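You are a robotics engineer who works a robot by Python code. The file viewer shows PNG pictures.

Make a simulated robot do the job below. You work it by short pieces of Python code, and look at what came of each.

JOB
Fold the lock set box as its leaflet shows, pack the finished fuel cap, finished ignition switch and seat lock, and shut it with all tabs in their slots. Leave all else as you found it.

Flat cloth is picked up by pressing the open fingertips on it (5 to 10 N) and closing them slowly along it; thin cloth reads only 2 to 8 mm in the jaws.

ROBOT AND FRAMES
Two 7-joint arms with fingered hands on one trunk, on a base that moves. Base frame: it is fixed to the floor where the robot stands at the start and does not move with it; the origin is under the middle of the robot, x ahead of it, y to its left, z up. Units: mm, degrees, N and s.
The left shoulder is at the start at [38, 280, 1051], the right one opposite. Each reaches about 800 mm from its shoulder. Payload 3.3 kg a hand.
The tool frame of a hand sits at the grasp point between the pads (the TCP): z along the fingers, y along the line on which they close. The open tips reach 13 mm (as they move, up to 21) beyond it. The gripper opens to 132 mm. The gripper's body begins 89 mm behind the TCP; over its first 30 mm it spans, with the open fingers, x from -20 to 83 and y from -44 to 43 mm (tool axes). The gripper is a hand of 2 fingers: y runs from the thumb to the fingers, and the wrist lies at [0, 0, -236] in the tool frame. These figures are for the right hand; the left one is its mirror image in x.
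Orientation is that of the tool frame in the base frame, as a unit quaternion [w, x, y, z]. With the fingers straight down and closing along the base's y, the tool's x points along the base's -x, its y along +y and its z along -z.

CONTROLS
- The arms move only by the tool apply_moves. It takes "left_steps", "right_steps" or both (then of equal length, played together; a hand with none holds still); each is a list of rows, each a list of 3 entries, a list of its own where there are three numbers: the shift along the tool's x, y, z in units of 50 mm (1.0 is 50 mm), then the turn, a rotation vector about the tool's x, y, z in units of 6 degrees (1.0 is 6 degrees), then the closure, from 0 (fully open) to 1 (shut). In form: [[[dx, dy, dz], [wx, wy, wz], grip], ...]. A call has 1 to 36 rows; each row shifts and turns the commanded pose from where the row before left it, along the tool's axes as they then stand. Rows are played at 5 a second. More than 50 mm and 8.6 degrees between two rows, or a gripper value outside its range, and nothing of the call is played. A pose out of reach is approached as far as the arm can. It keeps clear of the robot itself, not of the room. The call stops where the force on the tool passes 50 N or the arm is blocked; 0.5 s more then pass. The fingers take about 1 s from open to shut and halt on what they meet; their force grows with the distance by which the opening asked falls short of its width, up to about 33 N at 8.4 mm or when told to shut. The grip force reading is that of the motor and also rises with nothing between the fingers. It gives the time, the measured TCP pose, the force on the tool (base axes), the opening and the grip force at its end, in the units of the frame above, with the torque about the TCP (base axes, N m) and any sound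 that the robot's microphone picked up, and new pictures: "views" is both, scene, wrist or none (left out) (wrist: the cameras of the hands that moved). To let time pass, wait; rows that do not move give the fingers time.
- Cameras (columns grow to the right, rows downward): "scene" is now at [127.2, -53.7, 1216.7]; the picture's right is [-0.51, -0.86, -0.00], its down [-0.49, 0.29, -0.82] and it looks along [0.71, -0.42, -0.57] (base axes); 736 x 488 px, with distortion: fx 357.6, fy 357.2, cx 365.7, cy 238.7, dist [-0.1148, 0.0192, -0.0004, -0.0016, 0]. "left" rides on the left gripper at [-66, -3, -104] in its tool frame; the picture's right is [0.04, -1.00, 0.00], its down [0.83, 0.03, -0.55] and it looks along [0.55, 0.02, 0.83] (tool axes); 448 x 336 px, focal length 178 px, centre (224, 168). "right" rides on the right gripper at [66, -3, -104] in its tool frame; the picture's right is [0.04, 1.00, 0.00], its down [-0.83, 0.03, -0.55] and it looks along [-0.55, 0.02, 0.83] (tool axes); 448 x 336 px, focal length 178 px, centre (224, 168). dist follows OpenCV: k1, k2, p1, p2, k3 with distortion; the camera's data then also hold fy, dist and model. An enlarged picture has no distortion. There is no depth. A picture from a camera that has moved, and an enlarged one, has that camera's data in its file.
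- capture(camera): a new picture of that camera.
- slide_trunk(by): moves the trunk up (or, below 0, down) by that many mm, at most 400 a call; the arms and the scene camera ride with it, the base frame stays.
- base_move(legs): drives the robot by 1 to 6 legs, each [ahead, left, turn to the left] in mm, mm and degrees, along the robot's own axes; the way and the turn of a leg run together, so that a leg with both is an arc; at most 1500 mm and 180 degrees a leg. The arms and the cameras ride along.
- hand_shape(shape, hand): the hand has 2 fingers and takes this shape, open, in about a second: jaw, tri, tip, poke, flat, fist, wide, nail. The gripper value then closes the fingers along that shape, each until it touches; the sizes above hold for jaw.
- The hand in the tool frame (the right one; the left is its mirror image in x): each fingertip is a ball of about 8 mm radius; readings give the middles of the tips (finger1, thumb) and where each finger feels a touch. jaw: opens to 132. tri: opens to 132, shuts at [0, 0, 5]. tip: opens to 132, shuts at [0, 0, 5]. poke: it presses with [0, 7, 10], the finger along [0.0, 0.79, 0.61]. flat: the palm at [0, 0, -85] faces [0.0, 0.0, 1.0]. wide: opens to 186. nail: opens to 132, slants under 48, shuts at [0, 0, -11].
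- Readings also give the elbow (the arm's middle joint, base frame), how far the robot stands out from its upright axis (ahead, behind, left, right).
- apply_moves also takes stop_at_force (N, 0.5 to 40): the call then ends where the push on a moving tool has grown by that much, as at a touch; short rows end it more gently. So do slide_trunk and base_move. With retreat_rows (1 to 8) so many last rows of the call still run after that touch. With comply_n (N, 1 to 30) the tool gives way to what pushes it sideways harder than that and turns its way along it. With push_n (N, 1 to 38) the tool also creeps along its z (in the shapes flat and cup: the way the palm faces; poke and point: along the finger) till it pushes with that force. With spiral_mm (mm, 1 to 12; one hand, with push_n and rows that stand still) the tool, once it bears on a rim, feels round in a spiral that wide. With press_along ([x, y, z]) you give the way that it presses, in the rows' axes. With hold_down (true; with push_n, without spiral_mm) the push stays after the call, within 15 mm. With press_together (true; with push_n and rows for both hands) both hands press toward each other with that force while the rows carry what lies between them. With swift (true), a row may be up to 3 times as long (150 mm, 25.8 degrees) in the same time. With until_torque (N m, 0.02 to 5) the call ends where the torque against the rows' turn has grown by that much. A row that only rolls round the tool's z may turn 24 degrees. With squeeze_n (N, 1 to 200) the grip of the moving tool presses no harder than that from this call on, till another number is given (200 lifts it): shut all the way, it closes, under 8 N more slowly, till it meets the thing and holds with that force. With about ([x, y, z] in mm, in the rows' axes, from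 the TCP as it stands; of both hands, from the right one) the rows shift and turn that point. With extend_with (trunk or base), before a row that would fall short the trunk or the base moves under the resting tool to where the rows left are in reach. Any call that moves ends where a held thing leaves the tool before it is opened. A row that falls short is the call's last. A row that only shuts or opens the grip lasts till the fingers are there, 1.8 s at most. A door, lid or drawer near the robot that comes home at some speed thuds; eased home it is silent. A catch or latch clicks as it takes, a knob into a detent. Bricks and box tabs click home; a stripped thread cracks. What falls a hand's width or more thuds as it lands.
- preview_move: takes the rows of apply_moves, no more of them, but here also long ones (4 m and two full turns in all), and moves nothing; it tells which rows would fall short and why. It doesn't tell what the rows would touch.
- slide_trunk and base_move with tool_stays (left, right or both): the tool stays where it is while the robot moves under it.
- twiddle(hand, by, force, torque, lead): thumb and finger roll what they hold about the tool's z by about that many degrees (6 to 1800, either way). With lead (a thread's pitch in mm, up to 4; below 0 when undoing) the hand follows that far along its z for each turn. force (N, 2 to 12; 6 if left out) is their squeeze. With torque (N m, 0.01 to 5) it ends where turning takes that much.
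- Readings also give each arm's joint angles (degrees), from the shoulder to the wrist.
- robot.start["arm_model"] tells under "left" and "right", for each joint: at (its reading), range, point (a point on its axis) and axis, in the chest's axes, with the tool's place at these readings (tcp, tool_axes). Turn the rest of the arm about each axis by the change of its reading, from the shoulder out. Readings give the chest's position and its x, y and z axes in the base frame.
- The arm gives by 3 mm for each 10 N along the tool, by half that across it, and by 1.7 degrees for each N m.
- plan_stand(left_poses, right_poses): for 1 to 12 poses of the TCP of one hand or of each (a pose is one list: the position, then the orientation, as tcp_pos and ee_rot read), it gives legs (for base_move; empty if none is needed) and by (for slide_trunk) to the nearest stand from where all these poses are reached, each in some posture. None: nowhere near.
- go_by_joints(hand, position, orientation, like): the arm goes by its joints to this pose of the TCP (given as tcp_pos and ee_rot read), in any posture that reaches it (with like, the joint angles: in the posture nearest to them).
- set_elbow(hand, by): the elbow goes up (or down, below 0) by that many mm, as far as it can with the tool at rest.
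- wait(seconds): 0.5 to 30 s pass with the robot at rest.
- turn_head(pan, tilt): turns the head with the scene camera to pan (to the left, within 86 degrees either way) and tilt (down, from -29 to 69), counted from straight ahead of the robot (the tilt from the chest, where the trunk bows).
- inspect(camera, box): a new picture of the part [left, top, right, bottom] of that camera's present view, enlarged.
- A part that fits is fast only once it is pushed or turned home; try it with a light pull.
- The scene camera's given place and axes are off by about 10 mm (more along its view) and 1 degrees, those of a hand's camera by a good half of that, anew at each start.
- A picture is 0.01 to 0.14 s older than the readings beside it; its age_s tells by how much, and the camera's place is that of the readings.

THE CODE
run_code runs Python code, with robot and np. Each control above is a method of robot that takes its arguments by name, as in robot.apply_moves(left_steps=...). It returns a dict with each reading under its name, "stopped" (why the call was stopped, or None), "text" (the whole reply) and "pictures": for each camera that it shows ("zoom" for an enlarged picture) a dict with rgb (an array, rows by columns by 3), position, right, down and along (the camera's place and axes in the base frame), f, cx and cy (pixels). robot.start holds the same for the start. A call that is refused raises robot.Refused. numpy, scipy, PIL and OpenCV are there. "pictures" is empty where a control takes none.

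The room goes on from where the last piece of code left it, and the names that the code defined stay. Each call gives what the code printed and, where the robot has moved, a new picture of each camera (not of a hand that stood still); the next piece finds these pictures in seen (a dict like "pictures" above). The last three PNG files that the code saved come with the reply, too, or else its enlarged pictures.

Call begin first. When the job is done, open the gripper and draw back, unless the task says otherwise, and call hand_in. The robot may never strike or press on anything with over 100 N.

Request:
begin()

```text
The code runs in /workdir/runs/start0.
time_s: 0.0
left_tcp_pos: [347.1, 2.2, 1010.4]
left_ee_rot: [-0.001, 0.0, 1.0, 0.001]
left_force: [0.5, -0.1, -0.8]
left_moment: [-0.01, -0.03, 0.04]
left_width: 131.9
left_grip_force: 0.2
left_shape: jaw
left_fingertips: [[0.1, 73.5, 5.4], [-0.1, -75.5, 4.9]]
left_joint angles: [149.7, -16.4, -109.9, 65.7, -83.2, 62.1, -103.9]
left_elbow: [203.8, 173.1, 1269.8]
right_tcp_pos: [286.8, -375.8, 1028.6]
right_ee_rot: [-0.001, 0.0, 1.0, 0.0]
right_force: [0.2, 0.0, 1.0]
right_moment: [0.01, 0.03, 0.01]
right_width: 131.9
right_grip_force: 0.0
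right_shape: jaw
right_fingertips: [[-0.3, 74.0, 5.0], [-0.9, -73.8, 5.2]]
right_joint angles: [3.8, 146.6, 26.6, 112.7, -77.5, 59.0, 44.9]
right_elbow: [66.5, -431.4, 1301.2]
trunk travel left (down, up): [-334.0, 427.0]
robot x, y, heading: [2.4, 0.5, -0.2]
stands out: [438.0, 280.0, 343.0, 506.0]
chest position: [20.5, -1.0, 1052.7]
chest axes: [[0.9961, 0.0002, -0.0885], [0.0, 1.0, 0.0018], [0.0885, -0.0018, 0.9961]]
head pan, tilt: [-30.7, 34.4]
at 0 s; pictures: scene, right, left
```

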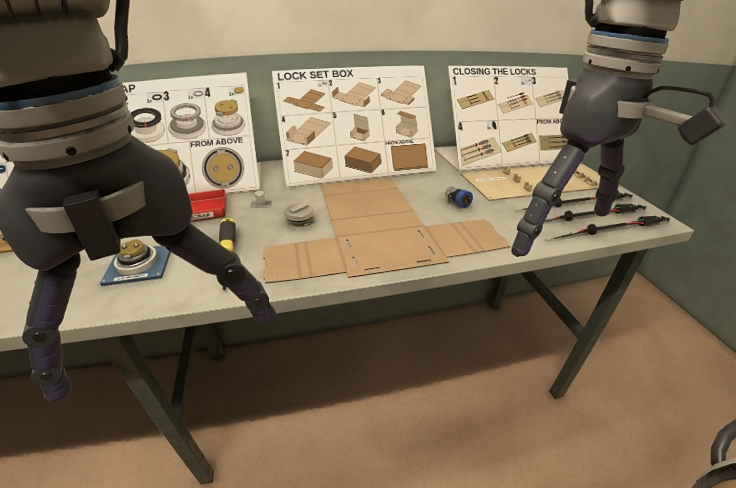

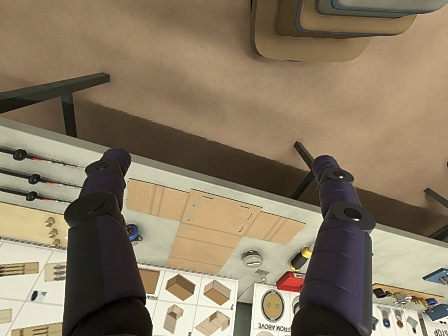

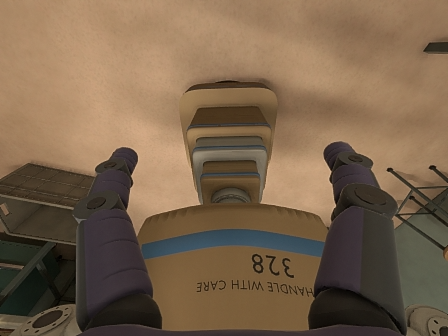

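```python
from PIL import Image
import json
print(robot.start.keys())
print(robot.start['arm_model'])
def save(p,name):
    Image.fromarray(np.asarray(p['rgb']).astype(np.uint8)).save(name)
r=robot.inspect(camera='scene',box=[265,60,440,190]); save(r['pictures']['zoom'],'a.png'); print(r['text'])
r=robot.inspect(camera='scene',box=[240,160,530,300]); save(r['pictures']['zoom'],'b.png')
r=robot.inspect(camera='scene',box=[80,60,280,300]); save(r['pictures']['zoom'],'c.png')
print({k:v for k,v in r['pictures']['zoom'].items() if k!='rgb'})
print({k:v for k,v in robot.start['pictures']['scene'].items() if k!='rgb'})
```

```text
dict_keys(['stopped', 'text', 'time_s', 'left_tcp_pos', 'left_ee_rot', 'left_force', 'left_moment', 'left_width', 'left_grip_force', 'left_shape', 'left_fingertips', 'left_joint angles', 'left_elbow', 'right_tcp_pos', 'right_ee_rot', 'right_force', 'right_moment', 'right_width', 'right_grip_force', 'right_shape', 'right_fingertips', 'right_joint angles', 'right_elbow', 'trunk travel left (down, up)', 'robot x, y, heading', 'stands out', 'chest position', 'chest axes', 'head pan, tilt', 'pictures', 'arm_model'])
{'left': {'at': [149.72, -16.45, -109.92, 65.73, -83.16, 62.14, -103.92], 'range': [[-66.0, 170.0], [-23.0, 147.0], [-147.0, 147.0], [2.0, 144.0], [-84.0, 84.0], [-115.0, 115.0], [-172.0, 172.0]], 'point': [[16.9, 216.1, 0.3], [16.9, 282.2, 0.2], [58.9, 257.6, 72.8], [161.5, 174.6, 230.7], [240.3, -8.0, 252.2], [303.8, 7.0, 224.7], [308.7, 6.9, 169.9]], 'axis': [[-0.0002, -1.0, 0.0018], [-0.8651, 0.0011, 0.5016], [-0.481, 0.2817, -0.8302], [0.8618, 0.326, -0.3887], [-0.3723, -0.1141, -0.9211], [-0.2395, 0.9706, -0.0234], [-0.0899, 0.0019, 0.996]], 'slides': [False, False, False, False, False, False, False], 'tcp': [325.0, 6.5, -10.7], 'tool_axes':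 [[-0.996, 0.0, -0.0899], [0.0002, 1.0, -0.0018], [0.0899, -0.0019, -0.996]]}, 'right': {'at': [3.82, 146.6, 26.62, 112.69, -77.54, 59.05, 44.88], 'range': [[-66.0, 170.0], [-23.0, 147.0], [-147.0, 147.0], [2.0, 144.0], [-84.0, 84.0], [-115.0, 115.0], [-172.0, 172.0]], 'point': [[16.8, -212.2, 1.1], [16.8, -278.3, 1.3], [11.7, -326.2, 74.1], [24.6, -427.5, 252.8], [196.9, -327.4, 270.4], [242.8, -370.6, 238.2], [247.8, -370.7, 183.4]], 'axis': [[-0.0002, -1.0, 0.0018], [-0.9976, 0.0, -0.0696], [-0.0582, -0.5489, 0.8338], [-0.4811, 0.7473, 0.4584], [0.2837, -0.362, 0.8879], [0.7062, 0.7053, 0.0619], [0.0904, -0.003, -0.9959]], 'slides': [False, False, False, False, False, False, False], 'tcp': [264.2, -371.3, 2.8], 'tool_axes': [[-0.9959, 0.0005, -0.0904], [0.0008, 1.0, -0.003], [0.0904, -0.003, -0.9959]]}}
3.56 times; it has an f, cx and cy of its own
{'position': array([ 127.2,  -53.7, 1216.7]), 'right': array([-5.103e-01, -8.600e-01, -1.000e-04]), 'down': array([-0.4887,  0.29  , -0.8229]), 'along': array([ 0.7077, -0.4199, -0.5683]), 'f': 656.7, 'cx': 737.7, 'cy': 364.3, 'age_s': 0.016}
{'position': array([ 127.2,  -53.7, 1216.7]), 'right': array([-5.103e-01, -8.600e-01, -1.000e-04]), 'down': array([-0.4887,  0.29  , -0.8229]), 'along': array([ 0.7077, -0.4199, -0.5683]), 'f': 357.6, 'cx': 365.7, 'cy': 238.7, 'fy': 357.2, 'dist': array([-0.1148,  0.0192, -0.0004, -0.0016,  0.    ]), 'model': 'radial', 'age_s': 0.016}
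at 0 s; pictures: a.png, b.png, c.png
```

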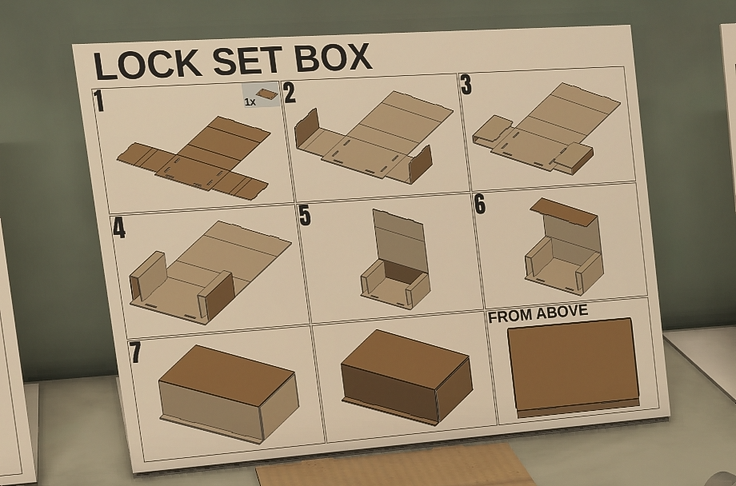

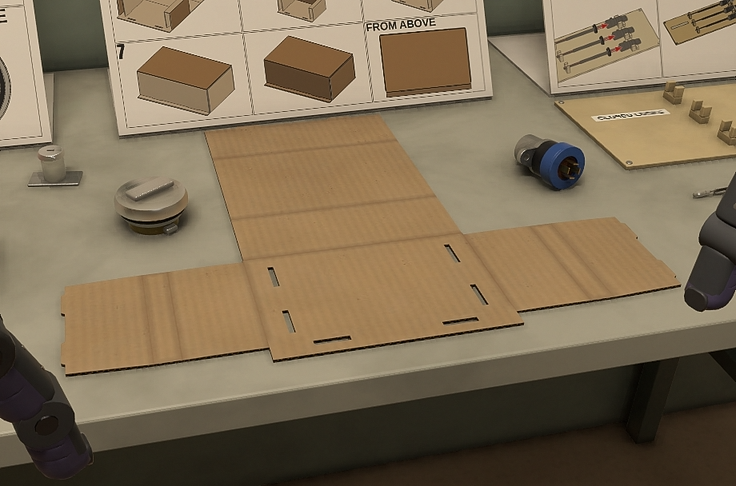

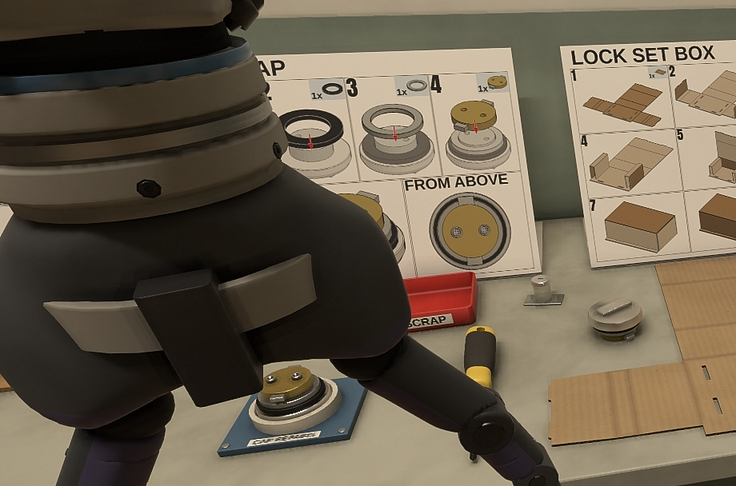

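```python
r=robot.inspect(camera='scene',box=[275,75,385,148]); save(r['pictures']['zoom'],'a.png'); print(r['text'])
r=robot.inspect(camera='scene',box=[325,75,435,148]); save(r['pictures']['zoom'],'b.png')
r=robot.inspect(camera='scene',box=[280,110,400,190]); save(r['pictures']['zoom'],'c.png')
```

```text
6.28 times; it has an f, cx and cy of its own
at 0 s; pictures: a.png, b.png, c.png
```

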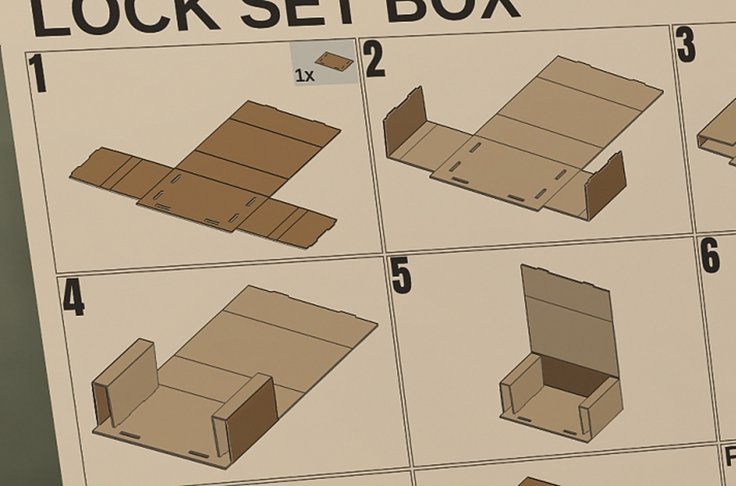

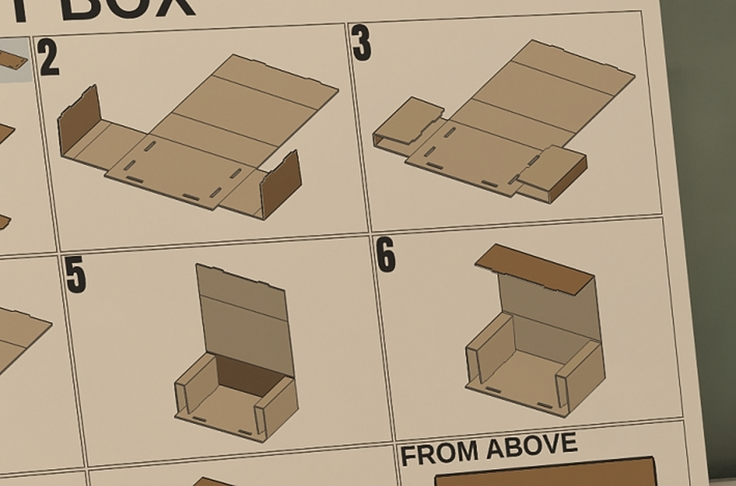

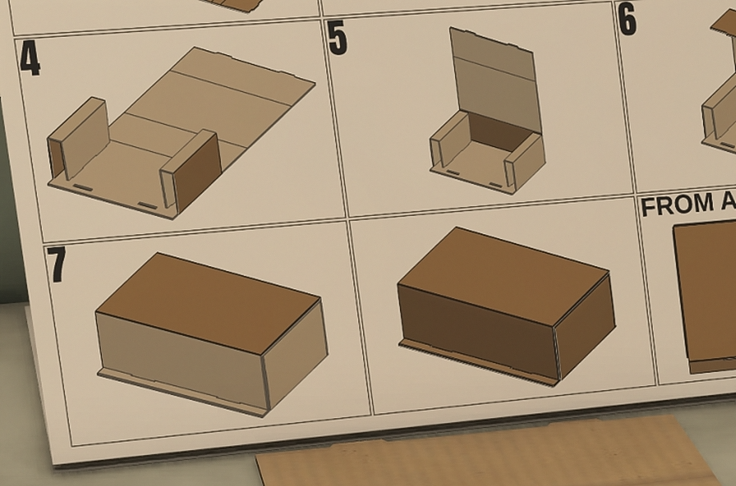

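```python
r=robot.turn_head(pan=30,tilt=30); save(r['pictures']['scene'],'a.png')
r=robot.turn_head(pan=-75,tilt=35); save(r['pictures']['scene'],'b.png')
r=robot.turn_head(pan=0,tilt=40); save(r['pictures']['scene'],'c.png')
```

```text
at 6 s; pictures: scene, a.png, b.png, c.png
```

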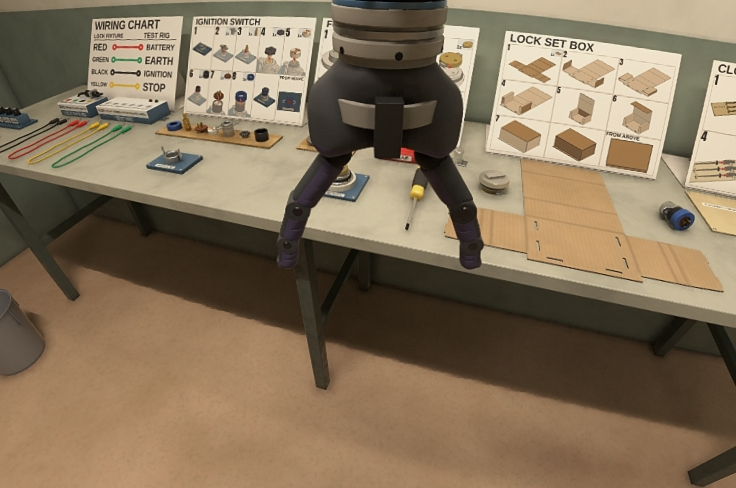

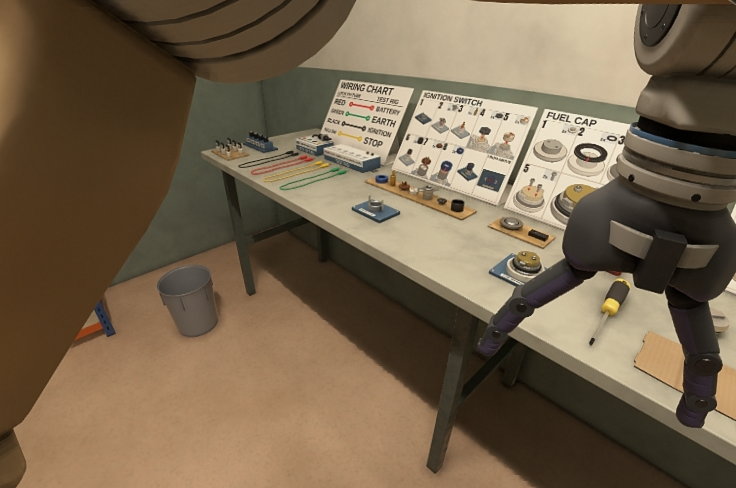

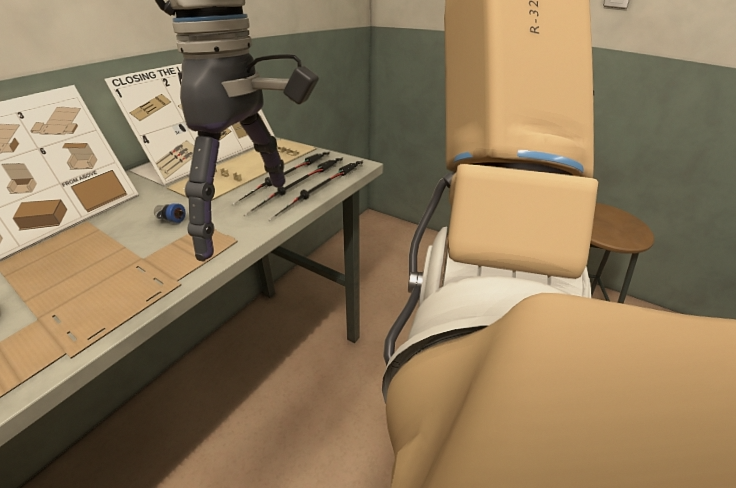

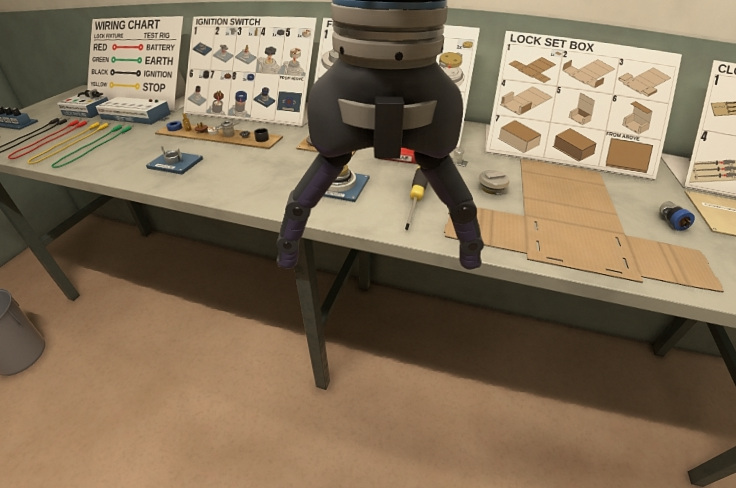

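```python
import cv2
from scipy.spatial.transform import Rotation as Rot
np.set_printoptions(precision=1,suppress=True,linewidth=160)
def ray(p,u,v):
    f=p['f']; fy=p.get('fy',f)
    if 'dist' in p and p['dist'] is not None:
        K=np.array([[f,0,p['cx']],[0,fy,p['cy']],[0,0,1.]])
        xy=cv2.undistortPointsIter(np.array([[[u,v]]],float),K,np.array(p['dist'],float),None,None,(3,100,1e-9))[0,0]
    else:
        xy=np.array([(u-p['cx'])/f,(v-p['cy'])/fy])
    d=np.array(p['along'])+xy[0]*np.array(p['right'])+xy[1]*np.array(p['down'])
    return np.array(p['position'],float),d/np.linalg.norm(d)
def onz(p,u,v,z):
    o,d=ray(p,u,v); return o+d*(z-o[2])/d[2]
def tri(*obs):
    A=np.zeros((3,3));b=np.zeros(3);rs=[]
    for p,u,v in obs:
        o,d=ray(p,u,v);M=np.eye(3)-np.outer(d,d);A+=M;b+=M@o;rs.append((o,M))
    x=np.linalg.solve(A,b)
    return x,[round(float(np.linalg.norm(M@(x-o))),1) for o,M in rs]
def proj(p,X):
    X=np.array(X,float)-np.array(p['position'])
    x=X@np.array(p['right']);y=X@np.array(p['down']);z=X@np.array(p['along'])
    x/=z;y/=z
    if 'dist' in p and p['dist'] is not None:
        k1,k2,p1,p2,k3=p['dist'];r2=x*x+y*y;s=1+k1*r2+k2*r2*r2+k3*r2**3
        x,y=x*s+2*p1*x*y+p2*(r2+2*x*x),y*s+p1*(r2+2*y*y)+2*p2*x*y
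    return np.array([p['f']*x+p['cx'],p.get('fy',p['f'])*y+p['cy']])
r=robot.turn_head(pan=-30,tilt=38)
zs=robot.inspect(camera='scene',box=[240,140,530,300])['pictures']['zoom']; save(zs,'a.png')
zr=robot.inspect(camera='right',box=[120,170,320,290])['pictures']['zoom']; save(zr,'b.png')
```

```text
at 7 s; pictures: scene, a.png, b.png
```

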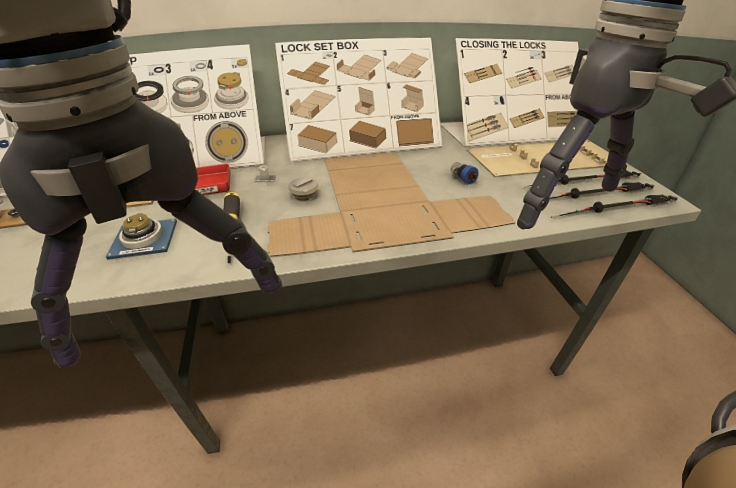

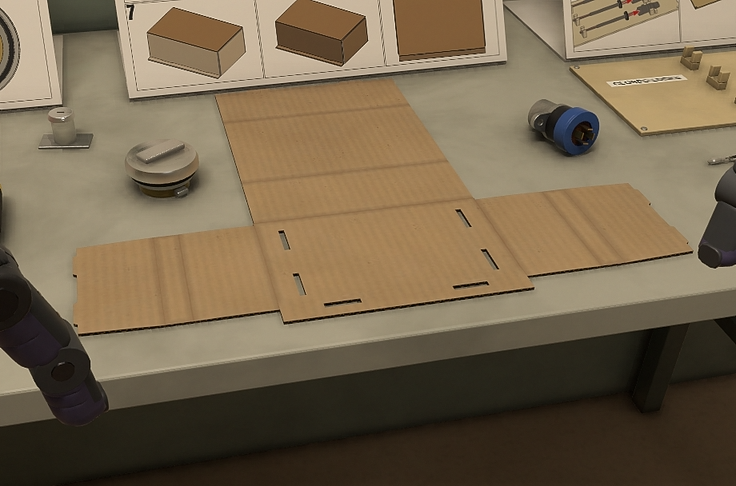

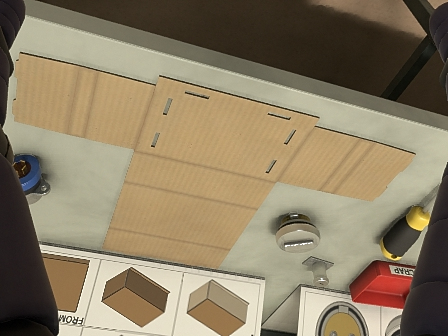

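```python
pairs={'FL':((284,322),(320,118)),'FR':((535,288),(160,76)),'BL':((215,96),(219,269)),'BR':((392,80),(102,248)),'Lfront':((78,333),(416,154)),'Rfront':((692,251),(20,53)),'slotFL':((342,301),(279,117)),'slotFR':((470,284),(197,95))}
for k,(a,b) in pairs.items():
    print(k,*tri((zs,*a),(zr,*b)))
for z in (750,780):
    print(onz(zs,0,394,z),onz(zs,735,288,z))
```

```text
FL [ 545.5 -267.1  813.6] [0.6, 0.6]
FR [ 486.3 -442.4  817. ] [2.0, 2.0]
BL [ 889.3 -373.6  814.4] [1.1, 1.1]
BR [ 832.9 -550.9  814. ] [0.7, 0.7]
Lfront [ 606.4 -138.9  811.6] [0.7, 0.7]
Rfront [ 461.9 -578.3  816.9] [2.2, 2.2]
slotFL [ 544.2 -313.7  814.9] [0.8, 0.8]
slotFR [ 513.5 -404.8  815.9] [1.0, 1.0]
[643.9 -81.1 750. ] [ 459.6 -655.   750. ]
[610.1 -79.2 780. ] [ 437.8 -615.6  780. ]
at 7 s; pictures: none, as the robot has not moved
```

```python
th=np.radians(-18)
goal=np.array([516,-355])-450*np.array([np.cos(th),np.sin(th)])
print(goal)
r=robot.base_move(legs=[[0,0,-17.8]])
x,y,h=r['robot x, y, heading']; print(x,y,h)
hh=np.radians(h); d=goal-np.array([x,y]); a=d@[np.cos(hh),np.sin(hh)]; l=d@[-np.sin(hh),np.cos(hh)]
print(a,l)
r=robot.base_move(legs=[[float(a),float(l),0]])
print(r['text'])
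r=robot.turn_head(pan=0,tilt=40)
```

```text
[  88.  -215.9]
-0.6 0.9 -17.8
150.66974488095252 -179.36986319613612
time_s: 10.7
left_tcp_pos: [420.6, -321.5, 1012.1]
left_ee_rot: [-0.002, 0.154, 0.988, 0.002]
left_force: [0.7, -0.6, 0.1]
left_moment: [0.02, 0.03, -0.04]
left_width: 131.9
left_grip_force: 0.1
left_shape: jaw
left_fingertips: [[0.1, 73.5, 5.4], [-0.1, -75.5, 4.9]]
left_joint angles: [149.9, -16.7, -110.3, 65.5, -83.2, 62.5, -104.2]
left_elbow: [332.2, -115.4, 1268.0]
right_tcp_pos: [248.7, -663.7, 1029.7]
right_ee_rot: [-0.001, 0.154, 0.988, 0.002]
right_force: [-0.7, -0.4, -0.4]
right_moment: [0.0, 0.0, 0.0]
right_width: 131.9
right_grip_force: 0.0
right_shape: jaw
right_fingertips: [[-0.3, 74.0, 5.0], [-0.9, -73.8, 5.2]]
right_joint angles: [3.7, 146.6, 26.6, 112.5, -77.5, 59.1, 44.8]
right_elbow: [26.4, -647.4, 1300.2]
trunk travel left (down, up): [-334.0, 427.0]
robot x, y, heading: [91.8, -216.4, -17.9]
stands out: [439.0, 307.0, 343.0, 506.0]
chest position: [108.9, -226.2, 1052.7]
chest axes: [[0.9485, -0.3042, -0.0887], [0.3056, 0.9522, 0.0022], [0.0838, -0.0292, 0.9961]]
head pan, tilt: [-30.0, 37.9]
at 12 s; pictures: scene, right, left
```

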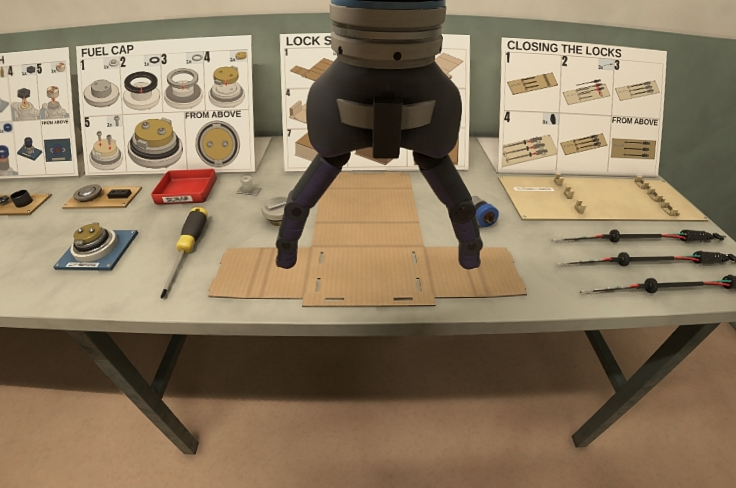

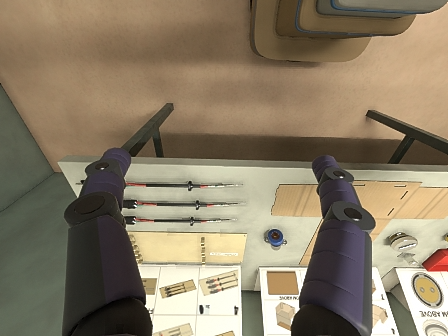

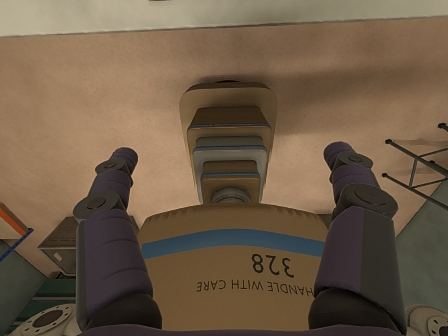

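```python
from scipy.optimize import least_squares
TH=np.radians(-18); RW=Rot.from_euler('z',TH).as_matrix(); OW=np.array([516.,-355.,0.])
def toW(p): return RW.T@(np.array(p,float)-OW)
def toB(p): return RW@np.array(p,float)+OW
def q2R(q): return Rot.from_quat([q[1],q[2],q[3],q[0]]).as_matrix()
def R2q(R):
    x,y,z,w=Rot.from_matrix(R).as_quat(); return [float(w),float(x),float(y),float(z)]
S={}
def upd(r):
    for k,v in r.items():
        if k not in('pictures',): S[k]=v
    return r
upd(r)
def pose(h): return toW(S[h+'_tcp_pos']), RW.T@q2R(S[h+'_ee_rot'])
def frc(h): return RW.T@np.array(S[h+'_force'])
def ori(z,y):
    z=np.array(z,float);z/=np.linalg.norm(z);y=np.array(y,float);y-=z*(y@z);y/=np.linalg.norm(y)
    return np.column_stack([np.cross(y,z),y,z])
def rot(ax,deg): return Rot.from_rotvec(np.radians(deg)*np.array(ax,float)/np.linalg.norm(ax)).as_matrix()
def show(hs=('left','right')):
    if isinstance(hs,str): hs=[hs]
    for h in hs:
        p,R=pose(h)
        print(h,'p',p,'z',np.round(R[:,2],2).tolist(),'y',np.round(R[:,1],2).tolist(),'F',frc(h),'w',S[h+'_width'],'g',S[h+'_grip_force'],'q',np.round(S[h+'_joint angles']).astype(int).tolist())
    if S.get('stopped'): print('  STOPPED:',S['stopped'])
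AM=robot.start['arm_model']
def fk(h,q,pts=False):
    m=AM[h];R=np.eye(3);t=np.zeros(3);P=[]
    for i in range(7):
        a=np.array(m['axis'][i]);a=a/np.linalg.norm(a);p=np.array(m['point'][i])
        P.append(R@p+t)
        Ri=Rot.from_rotvec(a*np.radians(q[i]-m['at'][i])).as_matrix()
        t=R@(p-Ri@p)+t;R=R@Ri
    C=np.array(S['chest axes']).T;c=np.array(S['chest position'])
    p=toW(C@(R@np.array(m['tcp'])+t)+c);Rr=RW.T@C@R@np.array(m['tool_axes']).T
    if pts: return p,Rr,[toW(C@x+c) for x in P]
    return p,Rr
def ik(h,p,R,q0=None,n=12,seed=0):
    rg=np.array(AM[h]['range']);mid=rg.mean(1);half=(rg[:,1]-rg[:,0])/2;rs=np.random.RandomState(seed);out=[]
    def f(q):
        a,b=fk(h,q);return np.r_[a-p,200*Rot.from_matrix(b@R.T).as_rotvec(),3*((q-mid)/half)**3]
    for i in range(n):
        s=np.clip(q0,rg[:,0]+1,rg[:,1]-1) if (q0 is not None and i==0) else mid+half*rs.uniform(-.8,.8,7)
        o=least_squares(f,s,bounds=(rg[:,0],rg[:,1]),max_nfev=60)
        e=np.linalg.norm(o.fun[:6]);mg=np.min(np.minimum(o.x-rg[:,0],rg[:,1]-o.x))
        if not any(np.abs(o.x-x[2]).max()<10 for x in out): out.append((e,mg,o.x))
    out.sort(key=lambda x:(x[0]>3,-x[1] if x[0]<=3 else x[0]));return out
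for h in('left','right'):
    print(fk(h,S[h+'_joint angles'])[0],pose(h)[0])
print(toW(S['chest position']))
r=robot.inspect(camera='scene',box=[40,165,290,310]); save(r['pictures']['zoom'],'a.png')
r=robot.inspect(camera='scene',box=[45,205,155,280]); save(r['pictures']['zoom'],'b.png')
r=robot.inspect(camera='scene',box=[70,35,270,180]); save(r['pictures']['zoom'],'c.png')
```

```text
[-104.9    4.7 1012.8] [-101.8    2.3 1011.3]
[-162.3 -373.  1030.3] [-159.8 -375.  1029.4]
[-427.3   -2.9 1051.8]
at 12 s; pictures: a.png, b.png, c.png
```

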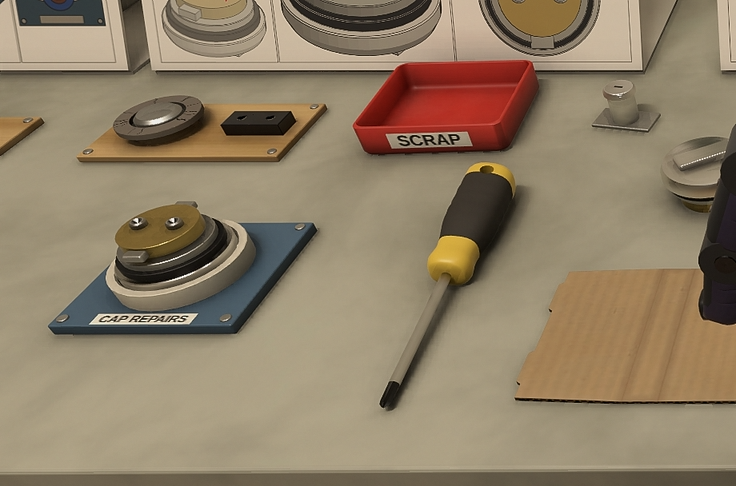

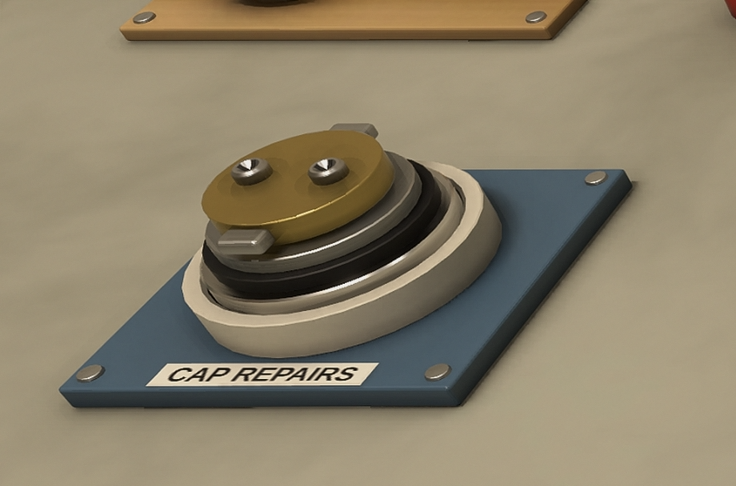

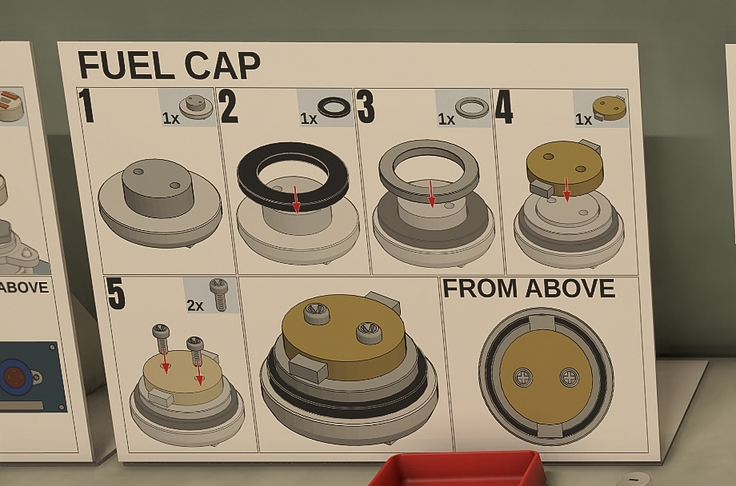

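```python
def seg(p0,R0,p1,R1,step,dstep):
    rv=Rot.from_matrix(R0.T@R1).as_rotvec()
    return max(1,int(np.ceil(max(np.linalg.norm(p1-p0)/step,np.degrees(np.linalg.norm(rv))/dstep)-1e-6))),rv
G={'left':0.,'right':0.}
def rows_from(p0,R0,poses):
    rows=[]
    for p,R,g in poses:
        rows.append([(R0.T@(p-p0)/50).tolist(),(np.degrees(Rot.from_matrix(R0.T@R).as_rotvec())/6).tolist(),float(g)]);p0,R0=p,R
    return rows
def interp(p0,R0,wps,g0,step=30,dstep=7,n=None):
    out=[]
    for w in wps:
        p1=np.array(w[0],float) if w[0] is not None else p0; R1=w[1] if len(w)>1 and w[1] is not None else R0; g=w[2] if len(w)>2 and w[2] is not None else g0
        k,rv=seg(p0,R0,p1,R1,step,dstep); k=n or k
        for i in range(1,k+1): out.append((p0+(p1-p0)*i/k,R0@Rot.from_rotvec(rv*i/k).as_matrix(),g))
        p0,R0,g0=p1,R1,g
    return out
def path(h,wps,step=30,dstep=7,quiet=False,hold=0,**kw):
    p0,R0=pose(h);ps=interp(p0,R0,wps,G[h],step,dstep);ps+= [ps[-1]]*hold
    rows=rows_from(p0,R0,ps)
    for i in range(0,len(rows),36):
        r=upd(robot.apply_moves(**{h+'_steps':rows[i:i+36]},**kw));G[h]=rows[min(i+35,len(rows)-1)][2]
        if r['stopped']: break
    extra(r)
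    if not quiet: show(h)
    return r
KNOWN=('time_s','left_','right_','trunk travel','robot x','stands out','chest ','head pan')
def extra(r):
    for l in r['text'].split('\n'):
        if l and not l.startswith(KNOWN): print('   >',l)
def mv(h,p=None,R=None,g=None,**kw): return path(h,[(p,R,g)],**kw)
def rel(h,d,**kw): return mv(h,pose(h)[0]+np.array(d,float),**kw)
def prev(h,wps):
    p0,R0=pose(h);ps=interp(p0,R0,wps,G[h],45,8)
    if len(ps)>36: ps=interp(p0,R0,wps,G[h],120,22)
    print(robot.preview_move(**{h+'_steps':rows_from(p0,R0,ps)})['text'])
def gj(h,p,R,like=None):
    kw={} if like is None else {'like':[float(x) for x in like]}
    r=upd(robot.go_by_joints(hand=h,position=toB(p).tolist(),orientation=R2q(RW.T.T@R),**kw));extra(r);show(h);return r
def pik(h,p,R,n=8):
    for e,mg,q in ik(h,np.array(p,float),R,n=n)[:3]: print('  ',h,round(e,1),round(mg),np.round(q).astype(int).tolist(),'elbow',fk(h,q,True)[2][3])
for nm,z,y in [('down y+',[0,0,-1],[0,1,0]),('down y-',[0,0,-1],[0,-1,0]),('down x+',[0,0,-1],[1,0,0]),('down x-',[0,0,-1],[-1,0,0]),('45fwd y-',[1,0,-1],[0,-1,0]),('fwd up',[1,0,0],[0,0,1]),('fwd dn',[1,0,0],[0,0,-1])]:
    print(nm);pik('left',[20,150,850],ori(z,y))
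```

```text
down y+
   left 0.1 19 [127, 4, -128, 76, -63, 39, -109] elbow [-154.9  276.3 1191.5]
   left 44.5 0 [94, -23, -24, 2, 79, -115, 34] elbow [-146.8  156.1 1070.8]
   left 45.4 0 [94, -10, 23, 2, -73, -115, 172] elbow [-122.2  241.2 1072.6]
down y-
   left 20.9 0 [125, -23, 147, 57, 75, 48, 156] elbow [-162.3  180.7 1168.5]
   left 44.3 0 [94, -10, 24, 2, -79, -115, -1] elbow [-122.   240.9 1069.9]
   left 44.5 0 [94, -23, -24, 2, 79, -115, -146] elbow [-146.8  156.1 1070.8]
down x+
   left 0.1 14 [124, 5, -122, 73, -70, 36, 157] elbow [-149.2  280.  1180.7]
   left 25.0 0 [140, -2, -147, 90, -31, 41, -172] elbow [-188.   252.7 1238. ]
   left 44.5 0 [94, -23, -24, 2, 79, -115, -56] elbow [-146.8  156.1 1070.8]
down x-
   left 0.1 19 [127, 4, -127, 75, -65, 39, -20] elbow [-153.9  277.  1189.8]
   left 44.6 0 [94, -23, -24, 2, 79, -115, 124] elbow [-146.8  156.1 1070.8]
   left 66.4 0 [-66, 147, 83, 100, -74, 14, -20] elbow [-165.5  415.3 1132.4]
45fwd y-
   left 0.1 17 [130, 7, -123, 127, -67, -28, 116] elbow [-162.8  293.5 1204.5]
   left 0.1 2 [45, 17, -50, 128, 17, -113, -55] elbow [-215.1  342.5  843.5]
   left 84.3 0 [15, -23, -21, 134, 84, -68, 172] elbow [-338.4  156.4  795.7]
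fwd up
   left 0.0 20 [2, 4, -48, 124, 52, -19, -22] elbow [-408.   281.3  758.4]
   left 5.5 0 [102, 7, -145, 126, -4, -115, 148] elbow [-119.8  299.3 1061.7]
   left 38.7 0 [77, 24, -106, 121, -83, -115, -172] elbow [-151.   375.7  959. ]
fwd dn
   left 0.0 15 [-1, 2, -44, 124, 47, -18, 157] elbow [-421.   268.4  758.7]
   left 5.5 0 [101, 7, -144, 126, -5, -115, -32] elbow [-119.8  300.3 1060.8]
   left 34.3 0 [35, 27, -92, 117, 84, -26, -172] elbow [-274.3  388.6  816.8]
at 12 s; pictures: none, as the robot has not moved
```

```python
r=upd(robot.slide_trunk(by=100)); show(); print(toW(S['chest position']),S['chest axes'],S['stands out'])
mv('left',[-80,260,1080],ori([0,0,-1],[-1,0,0]))
r=upd(robot.turn_head(pan=0,tilt=48))
def zoom(cam,box,name=None):
    z=robot.inspect(camera=cam,box=[int(b) for b in box])['pictures']['zoom']
    if name: save(z,name)
    return z
def cap(cam): return robot.capture(camera=cam)['pictures'][cam]
def zoomW(cam,p,half,name=None,asp=None):
    c=cap(cam);u,v=proj(c,toB(p));H,Wd=c['rgb'].shape[:2];hx=half;hy=half*H/Wd
    u=np.clip(u,hx,Wd-hx);v=np.clip(v,hy,H-hy)
    return zoom(cam,[u-hx,v-hy,u+hx,v+hy],name)
z1=zoomW('scene',[130,0,813],170,'a.png')
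z2=zoomW('scene',[70,160,813],70,'b.png')
z3=zoomW('scene',[70,-160,813],70,'c.png')
```

```text
left p [-101.9    2.3 1109.1] z [-0.0, 0.0, -1.0] y [-0.0, 1.0, 0.0] F [0.2 1.  0.6] w 131.9 g 0.1 q [154, -16, -123, 74, -55, 70, -86]
right p [-158.8 -375.6 1128.1] z [-0.0, 0.0, -1.0] y [-0.0, 1.0, 0.0] F [0.5 0.8 0.3] w 131.9 g 0.1 q [-2, 146, 28, 110, -79, 58, 44]
[-436.9   -4.4 1152.1] [[0.9514, -0.3052, -0.0417], [0.3055, 0.9522, 0.0019], [0.0391, -0.0145, 0.9991]] [439.0, 308.0, 342.0, 506.0]
   > left joints allow a turn about the tool's z of: [150.0, -200.0]
left p [ -79.4  260.7 1081.3] z [0.01, 0.0, -1.0] y [-1.0, -0.0, -0.01] F [-0.4  0.6  1. ] w 131.9 g 0.1 q [152, 26, -128, 101, -74, 49, -26]
at 19 s; pictures: scene, right, left, a.png, b.png, c.png
```

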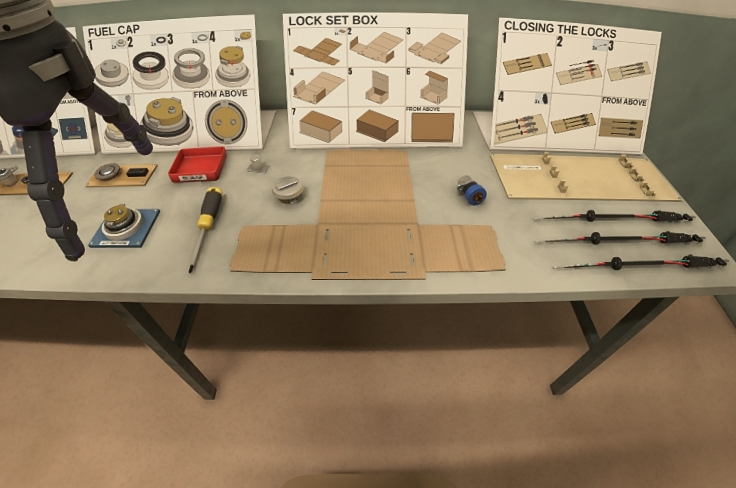

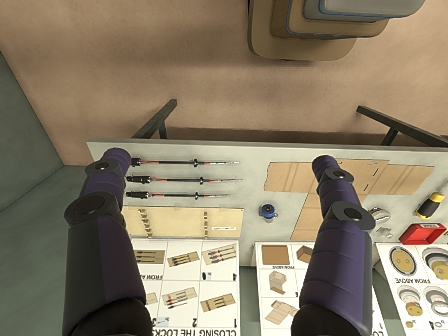

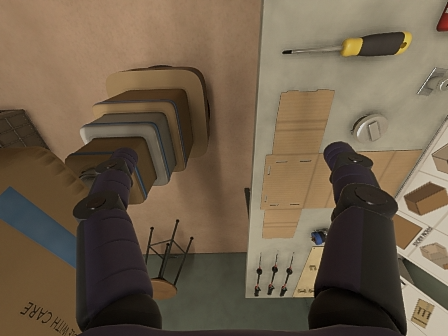

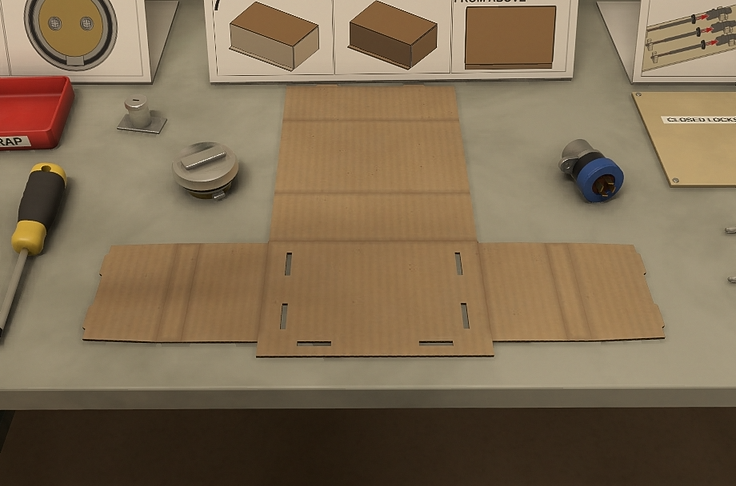

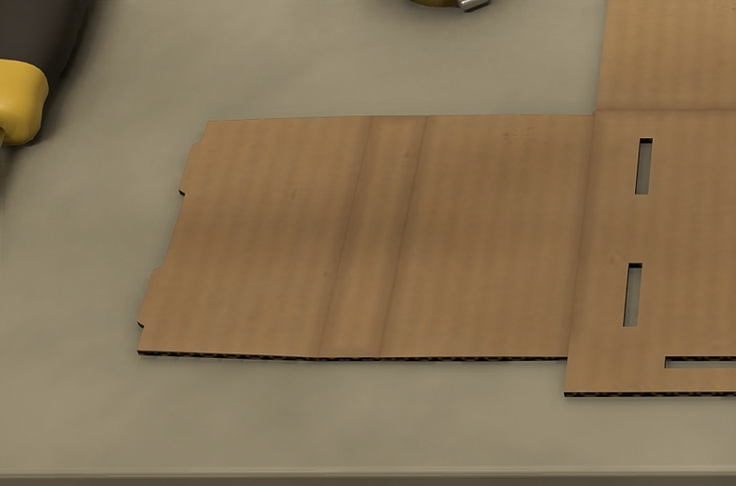

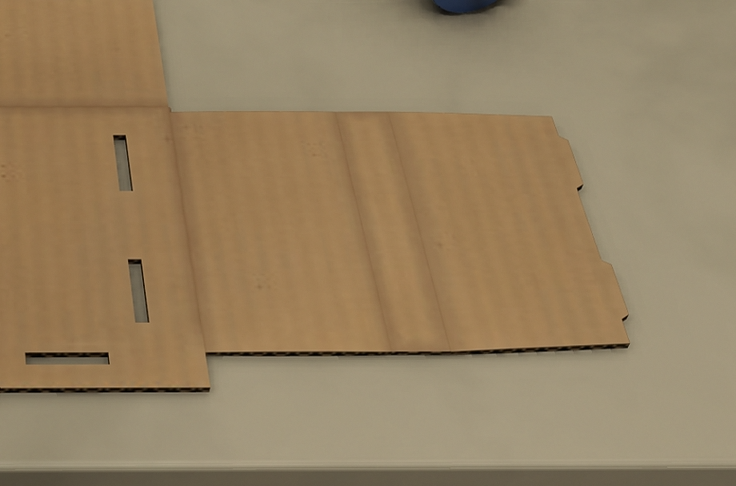

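```python
def W(p,u,v,z): return toW(onz(p,u,v,z))
def TW(*obs):
    x,e=tri(*obs); return toW(x),e
Z=815
for nm,p,pts in [('z2',z2,{'tipF':(138,351),'tipB':(207,121),'c3F':(319,357),'c3B':(372,116),'c2F':(380,357),'c2B':(427,116),'c1F':(568,356),'c1B':(594,114),'baseFL':(565,392),'slotB1':(640,138),'slotB2':(652,138),'slotB3':(635,194),'slotB4':(648,194),'slotF1':(629,263),'slotF2':(642,263),'slotF3':(623,326),'slotF4':(637,326),'fs1':(665,356),'fs2':(665,368),'tabB1':(192,145),'tabB2':(179,189),'tabF1':(152,270),'tabF2':(138,321),'edge':(400,470)}),
 ('z3',z3,{'tipF':(629,344),'tipB':(552,116),'c3F':(450,350),'c3B':(390,112),'c2F':(389,351),'c2B':(335,112),'c1F':(206,352),'c1B':(170,111),'baseFR':(210,387),'slotB1':(113,135),'slotB2':(125,135),'slotB3':(120,191),'slotB4':(132,191),'slotF1':(128,260),'slotF2':(141,260),'slotF3':(135,322),'slotF4':(149,322),'fs1':(25,353),'fs2':(109,364),'tabB1':(568,140),'tabB2':(582,185),'tabF1':(612,264),'tabF2':(628,315),'edge':(400,464)}),
 ('z1',z1,{'b1L':(270,240),'b1R':(478,241),'b2L':(275,192),'b2R':(471,193),'b3L':(283,120),'b3R':(460,121),'endL':(289,86),'endR':(455,86),'cap':(205,165),'lock':(142,124),'sw':(595,180),'leafL':(210,82),'leafR':(572,78)})]:
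    for k,(u,v) in pts.items(): print(nm,k,W(p,u,v,Z))
z4=zoomW('scene',[330,0,813],55,'a.png')
z5=zoomW('scene',[260,190,813],55,'b.png')
z6=zoomW('scene',[220,-210,813],45,'c.png')
```

```text
z2 tipF [ 23.3 229.2 815. ]
z2 tipB [127.6 231.1 815. ]
z2 c3F [ 21.  169.6 815. ]
z2 c3B [130.2 171.3 815. ]
z2 c2F [ 21.  149.7 815. ]
z2 c2B [130.3 151.1 815. ]
z2 c1F [ 21.6  88.4 815. ]
z2 c1B [131.4  90.1 815. ]
z2 baseFL [  7.2  87.9 815. ]
z2 slotB1 [119.3  72.3 815. ]
z2 slotB2 [119.3  68.  815. ]
z2 slotB3 [ 92.2  72.  815. ]
z2 slotB4 [ 92.2  67.5 815. ]
z2 slotF1 [ 60.8  71.6 815. ]
z2 slotF2 [ 60.8  67.2 815. ]
z2 slotF3 [ 33.9  71.5 815. ]
z2 slotF4 [ 33.9  66.9 815. ]
z2 fs1 [ 21.6  56.8 815. ]
z2 fs2 [ 16.8  56.5 815. ]
z2 tabB1 [115.6 233.7 815. ]
z2 tabB2 [ 94.3 233.2 815. ]
z2 tabF1 [ 57.4 233.3 815. ]
z2 tabF2 [ 35.7 232.4 815. ]
z2 edge [-22.3 136.1 815. ]
z3 tipF [  25.9 -239.3  815. ]
z3 tipB [ 129.7 -238.5  815. ]
z3 c3F [  23.3 -180.1  815. ]
z3 c3B [ 131.7 -179.6  815. ]
z3 c2F [  22.9 -160.   815. ]
z3 c2B [ 131.6 -159.4  815. ]
z3 c1F [  22.3 -100.1  815. ]
z3 c1B [132.  -98.9 815. ]
z3 baseFR [  8.4 -99.9 815. ]
z3 slotB1 [119.9 -77.1 815. ]
z3 slotB2 [119.9 -81.4 815. ]
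z3 slotB3 [ 92.7 -77.5 815. ]
z3 slotB4 [ 92.7 -81.7 815. ]
z3 slotF1 [ 61.2 -77.8 815. ]
z3 slotF2 [ 61.2 -82.2 815. ]
z3 slotF3 [ 34.6 -77.9 815. ]
z3 slotF4 [ 34.6 -82.6 815. ]
z3 fs1 [ 21.8 -40.9 815. ]
z3 fs2 [ 17.4 -68.  815. ]
z3 tabB1 [ 117.7 -241.5  815. ]
z3 tabB2 [  95.8 -241.1  815. ]
z3 tabF1 [  59.8 -242.4  815. ]
z3 tabF2 [  37.9 -242.1  815. ]
z3 edge [ -20.8 -155.8  815. ]
z1 b1L [134.9  88.7 815. ]
z1 b1R [133.9 -99.2 815. ]
z1 b2L [199.3  89.7 815. ]
z1 b2R [198.2 -98.7 815. ]
z1 b3L [313.2  91.1 815. ]
z1 b3R [311.8 -97.2 815. ]
z1 endL [375.9  89.3 815. ]
z1 endR [376.2 -96.8 815. ]
z1 cap [239.3 163.1 815. ]
z1 lock [306.  239.8 815. ]
z1 sw [ 217.3 -221.6  815. ]
z1 leafL [383.6 179.  815. ]
z1 leafR [ 392.1 -230.7  815. ]
at 19 s; pictures: a.png, b.png, c.png
```

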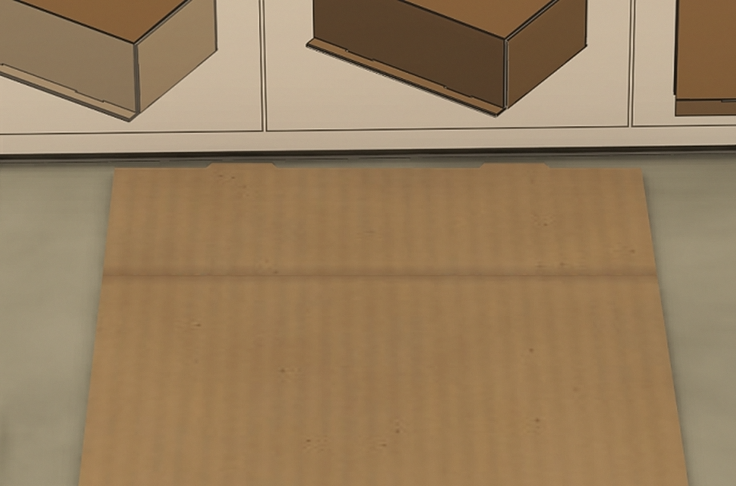

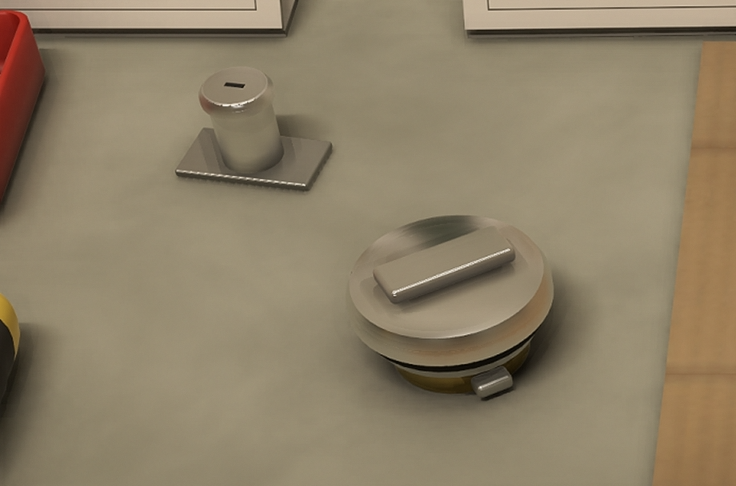

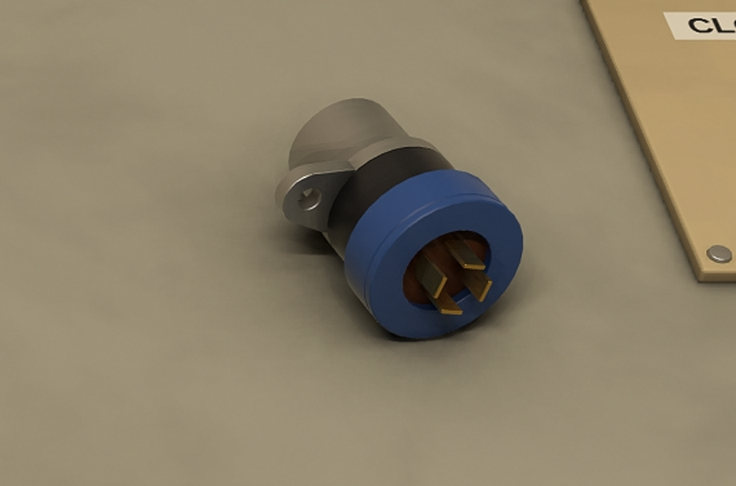

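```python
import time
mv('right',[-80,-60,1010],ori([0.3,0,-1],[0,1,0]))
ims=[]
def grip(h,g,n=1,**kw):
    r=upd(robot.apply_moves(**{h+'_steps':[[[0,0,0],[0,0,0],float(g)]]*n},**kw));G[h]=g;extra(r);return r
def shape(h,s):
    r=upd(robot.hand_shape(shape=s,hand=h));G[h]=0.;return r
for s,g in [('jaw',1),('jaw',0.8),('tip',1),('nail',1),('nail',0.75),('poke',0)]:
    shape('right',s);grip('right',g);print(s,g,S['right_width'],S['right_fingertips'],S['right_grip_force'])
    p,R=pose('right')
    ims.append(zoomW('scene',p-R[:,2]*45,130)['rgb'])
Image.fromarray(np.vstack([np.hstack(ims[:2]),np.hstack(ims[2:4]),np.hstack(ims[4:])]).astype(np.uint8)).save('a.png')
shape('right','jaw')
```

```text
   > right hand out of reach, approached as far as the arm can: row 6 (row 6: joint 2, 5 at its end (1 is at the shoulder); short by 7.0 mm and 0.0 degrees)
   > right joints allow a turn about the tool's z of: [80.0, -260.0]
right p [-122.5 -222.6 1071.6] z [0.14, 0.0, -0.99] y [-0.0, 1.0, 0.0] F [-0.9 -0.5 -0.6] w 131.9 g 0.0 q [-37, 147, 81, 122, -84, 38, 88]
   > right joints allow a turn about the tool's z of: [80.0, -260.0]
jaw 1 30.7 [[0.2, 3.0, 5.4], [-0.4, -42.7, 5.1]] 0.1
   > right joints allow a turn about the tool's z of: [80.0, -260.0]
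jaw 0.8 26.6 [[-0.2, 18.6, 4.8], [0.2, -22.7, 4.6]] 0.1
   > right joints allow a turn about the tool's z of: [80.0, -260.0]
tip 1 0.0 [[0.7, 6.0, 6.1], [0.1, -6.9, 4.8]] 24.0
   > right joints allow a turn about the tool's z of: [80.0, -260.0]
nail 1 0.0 [[0.0, 6.8, -10.4], [0.0, -6.5, -9.7]] 23.4
   > right joints allow a turn about the tool's z of: [80.0, -260.0]
nail 0.75 31.8 [[-0.5, 23.9, -10.9], [-0.1, -24.4, -10.7]] 0.1
   > right joints allow a turn about the tool's z of: [80.0, -260.0]
poke 0 0.0 [[-0.1, 11.3, -33.4], [0.0, 0.2, 4.9]] 0.1
at 50 s; pictures: scene, right, a.png
```

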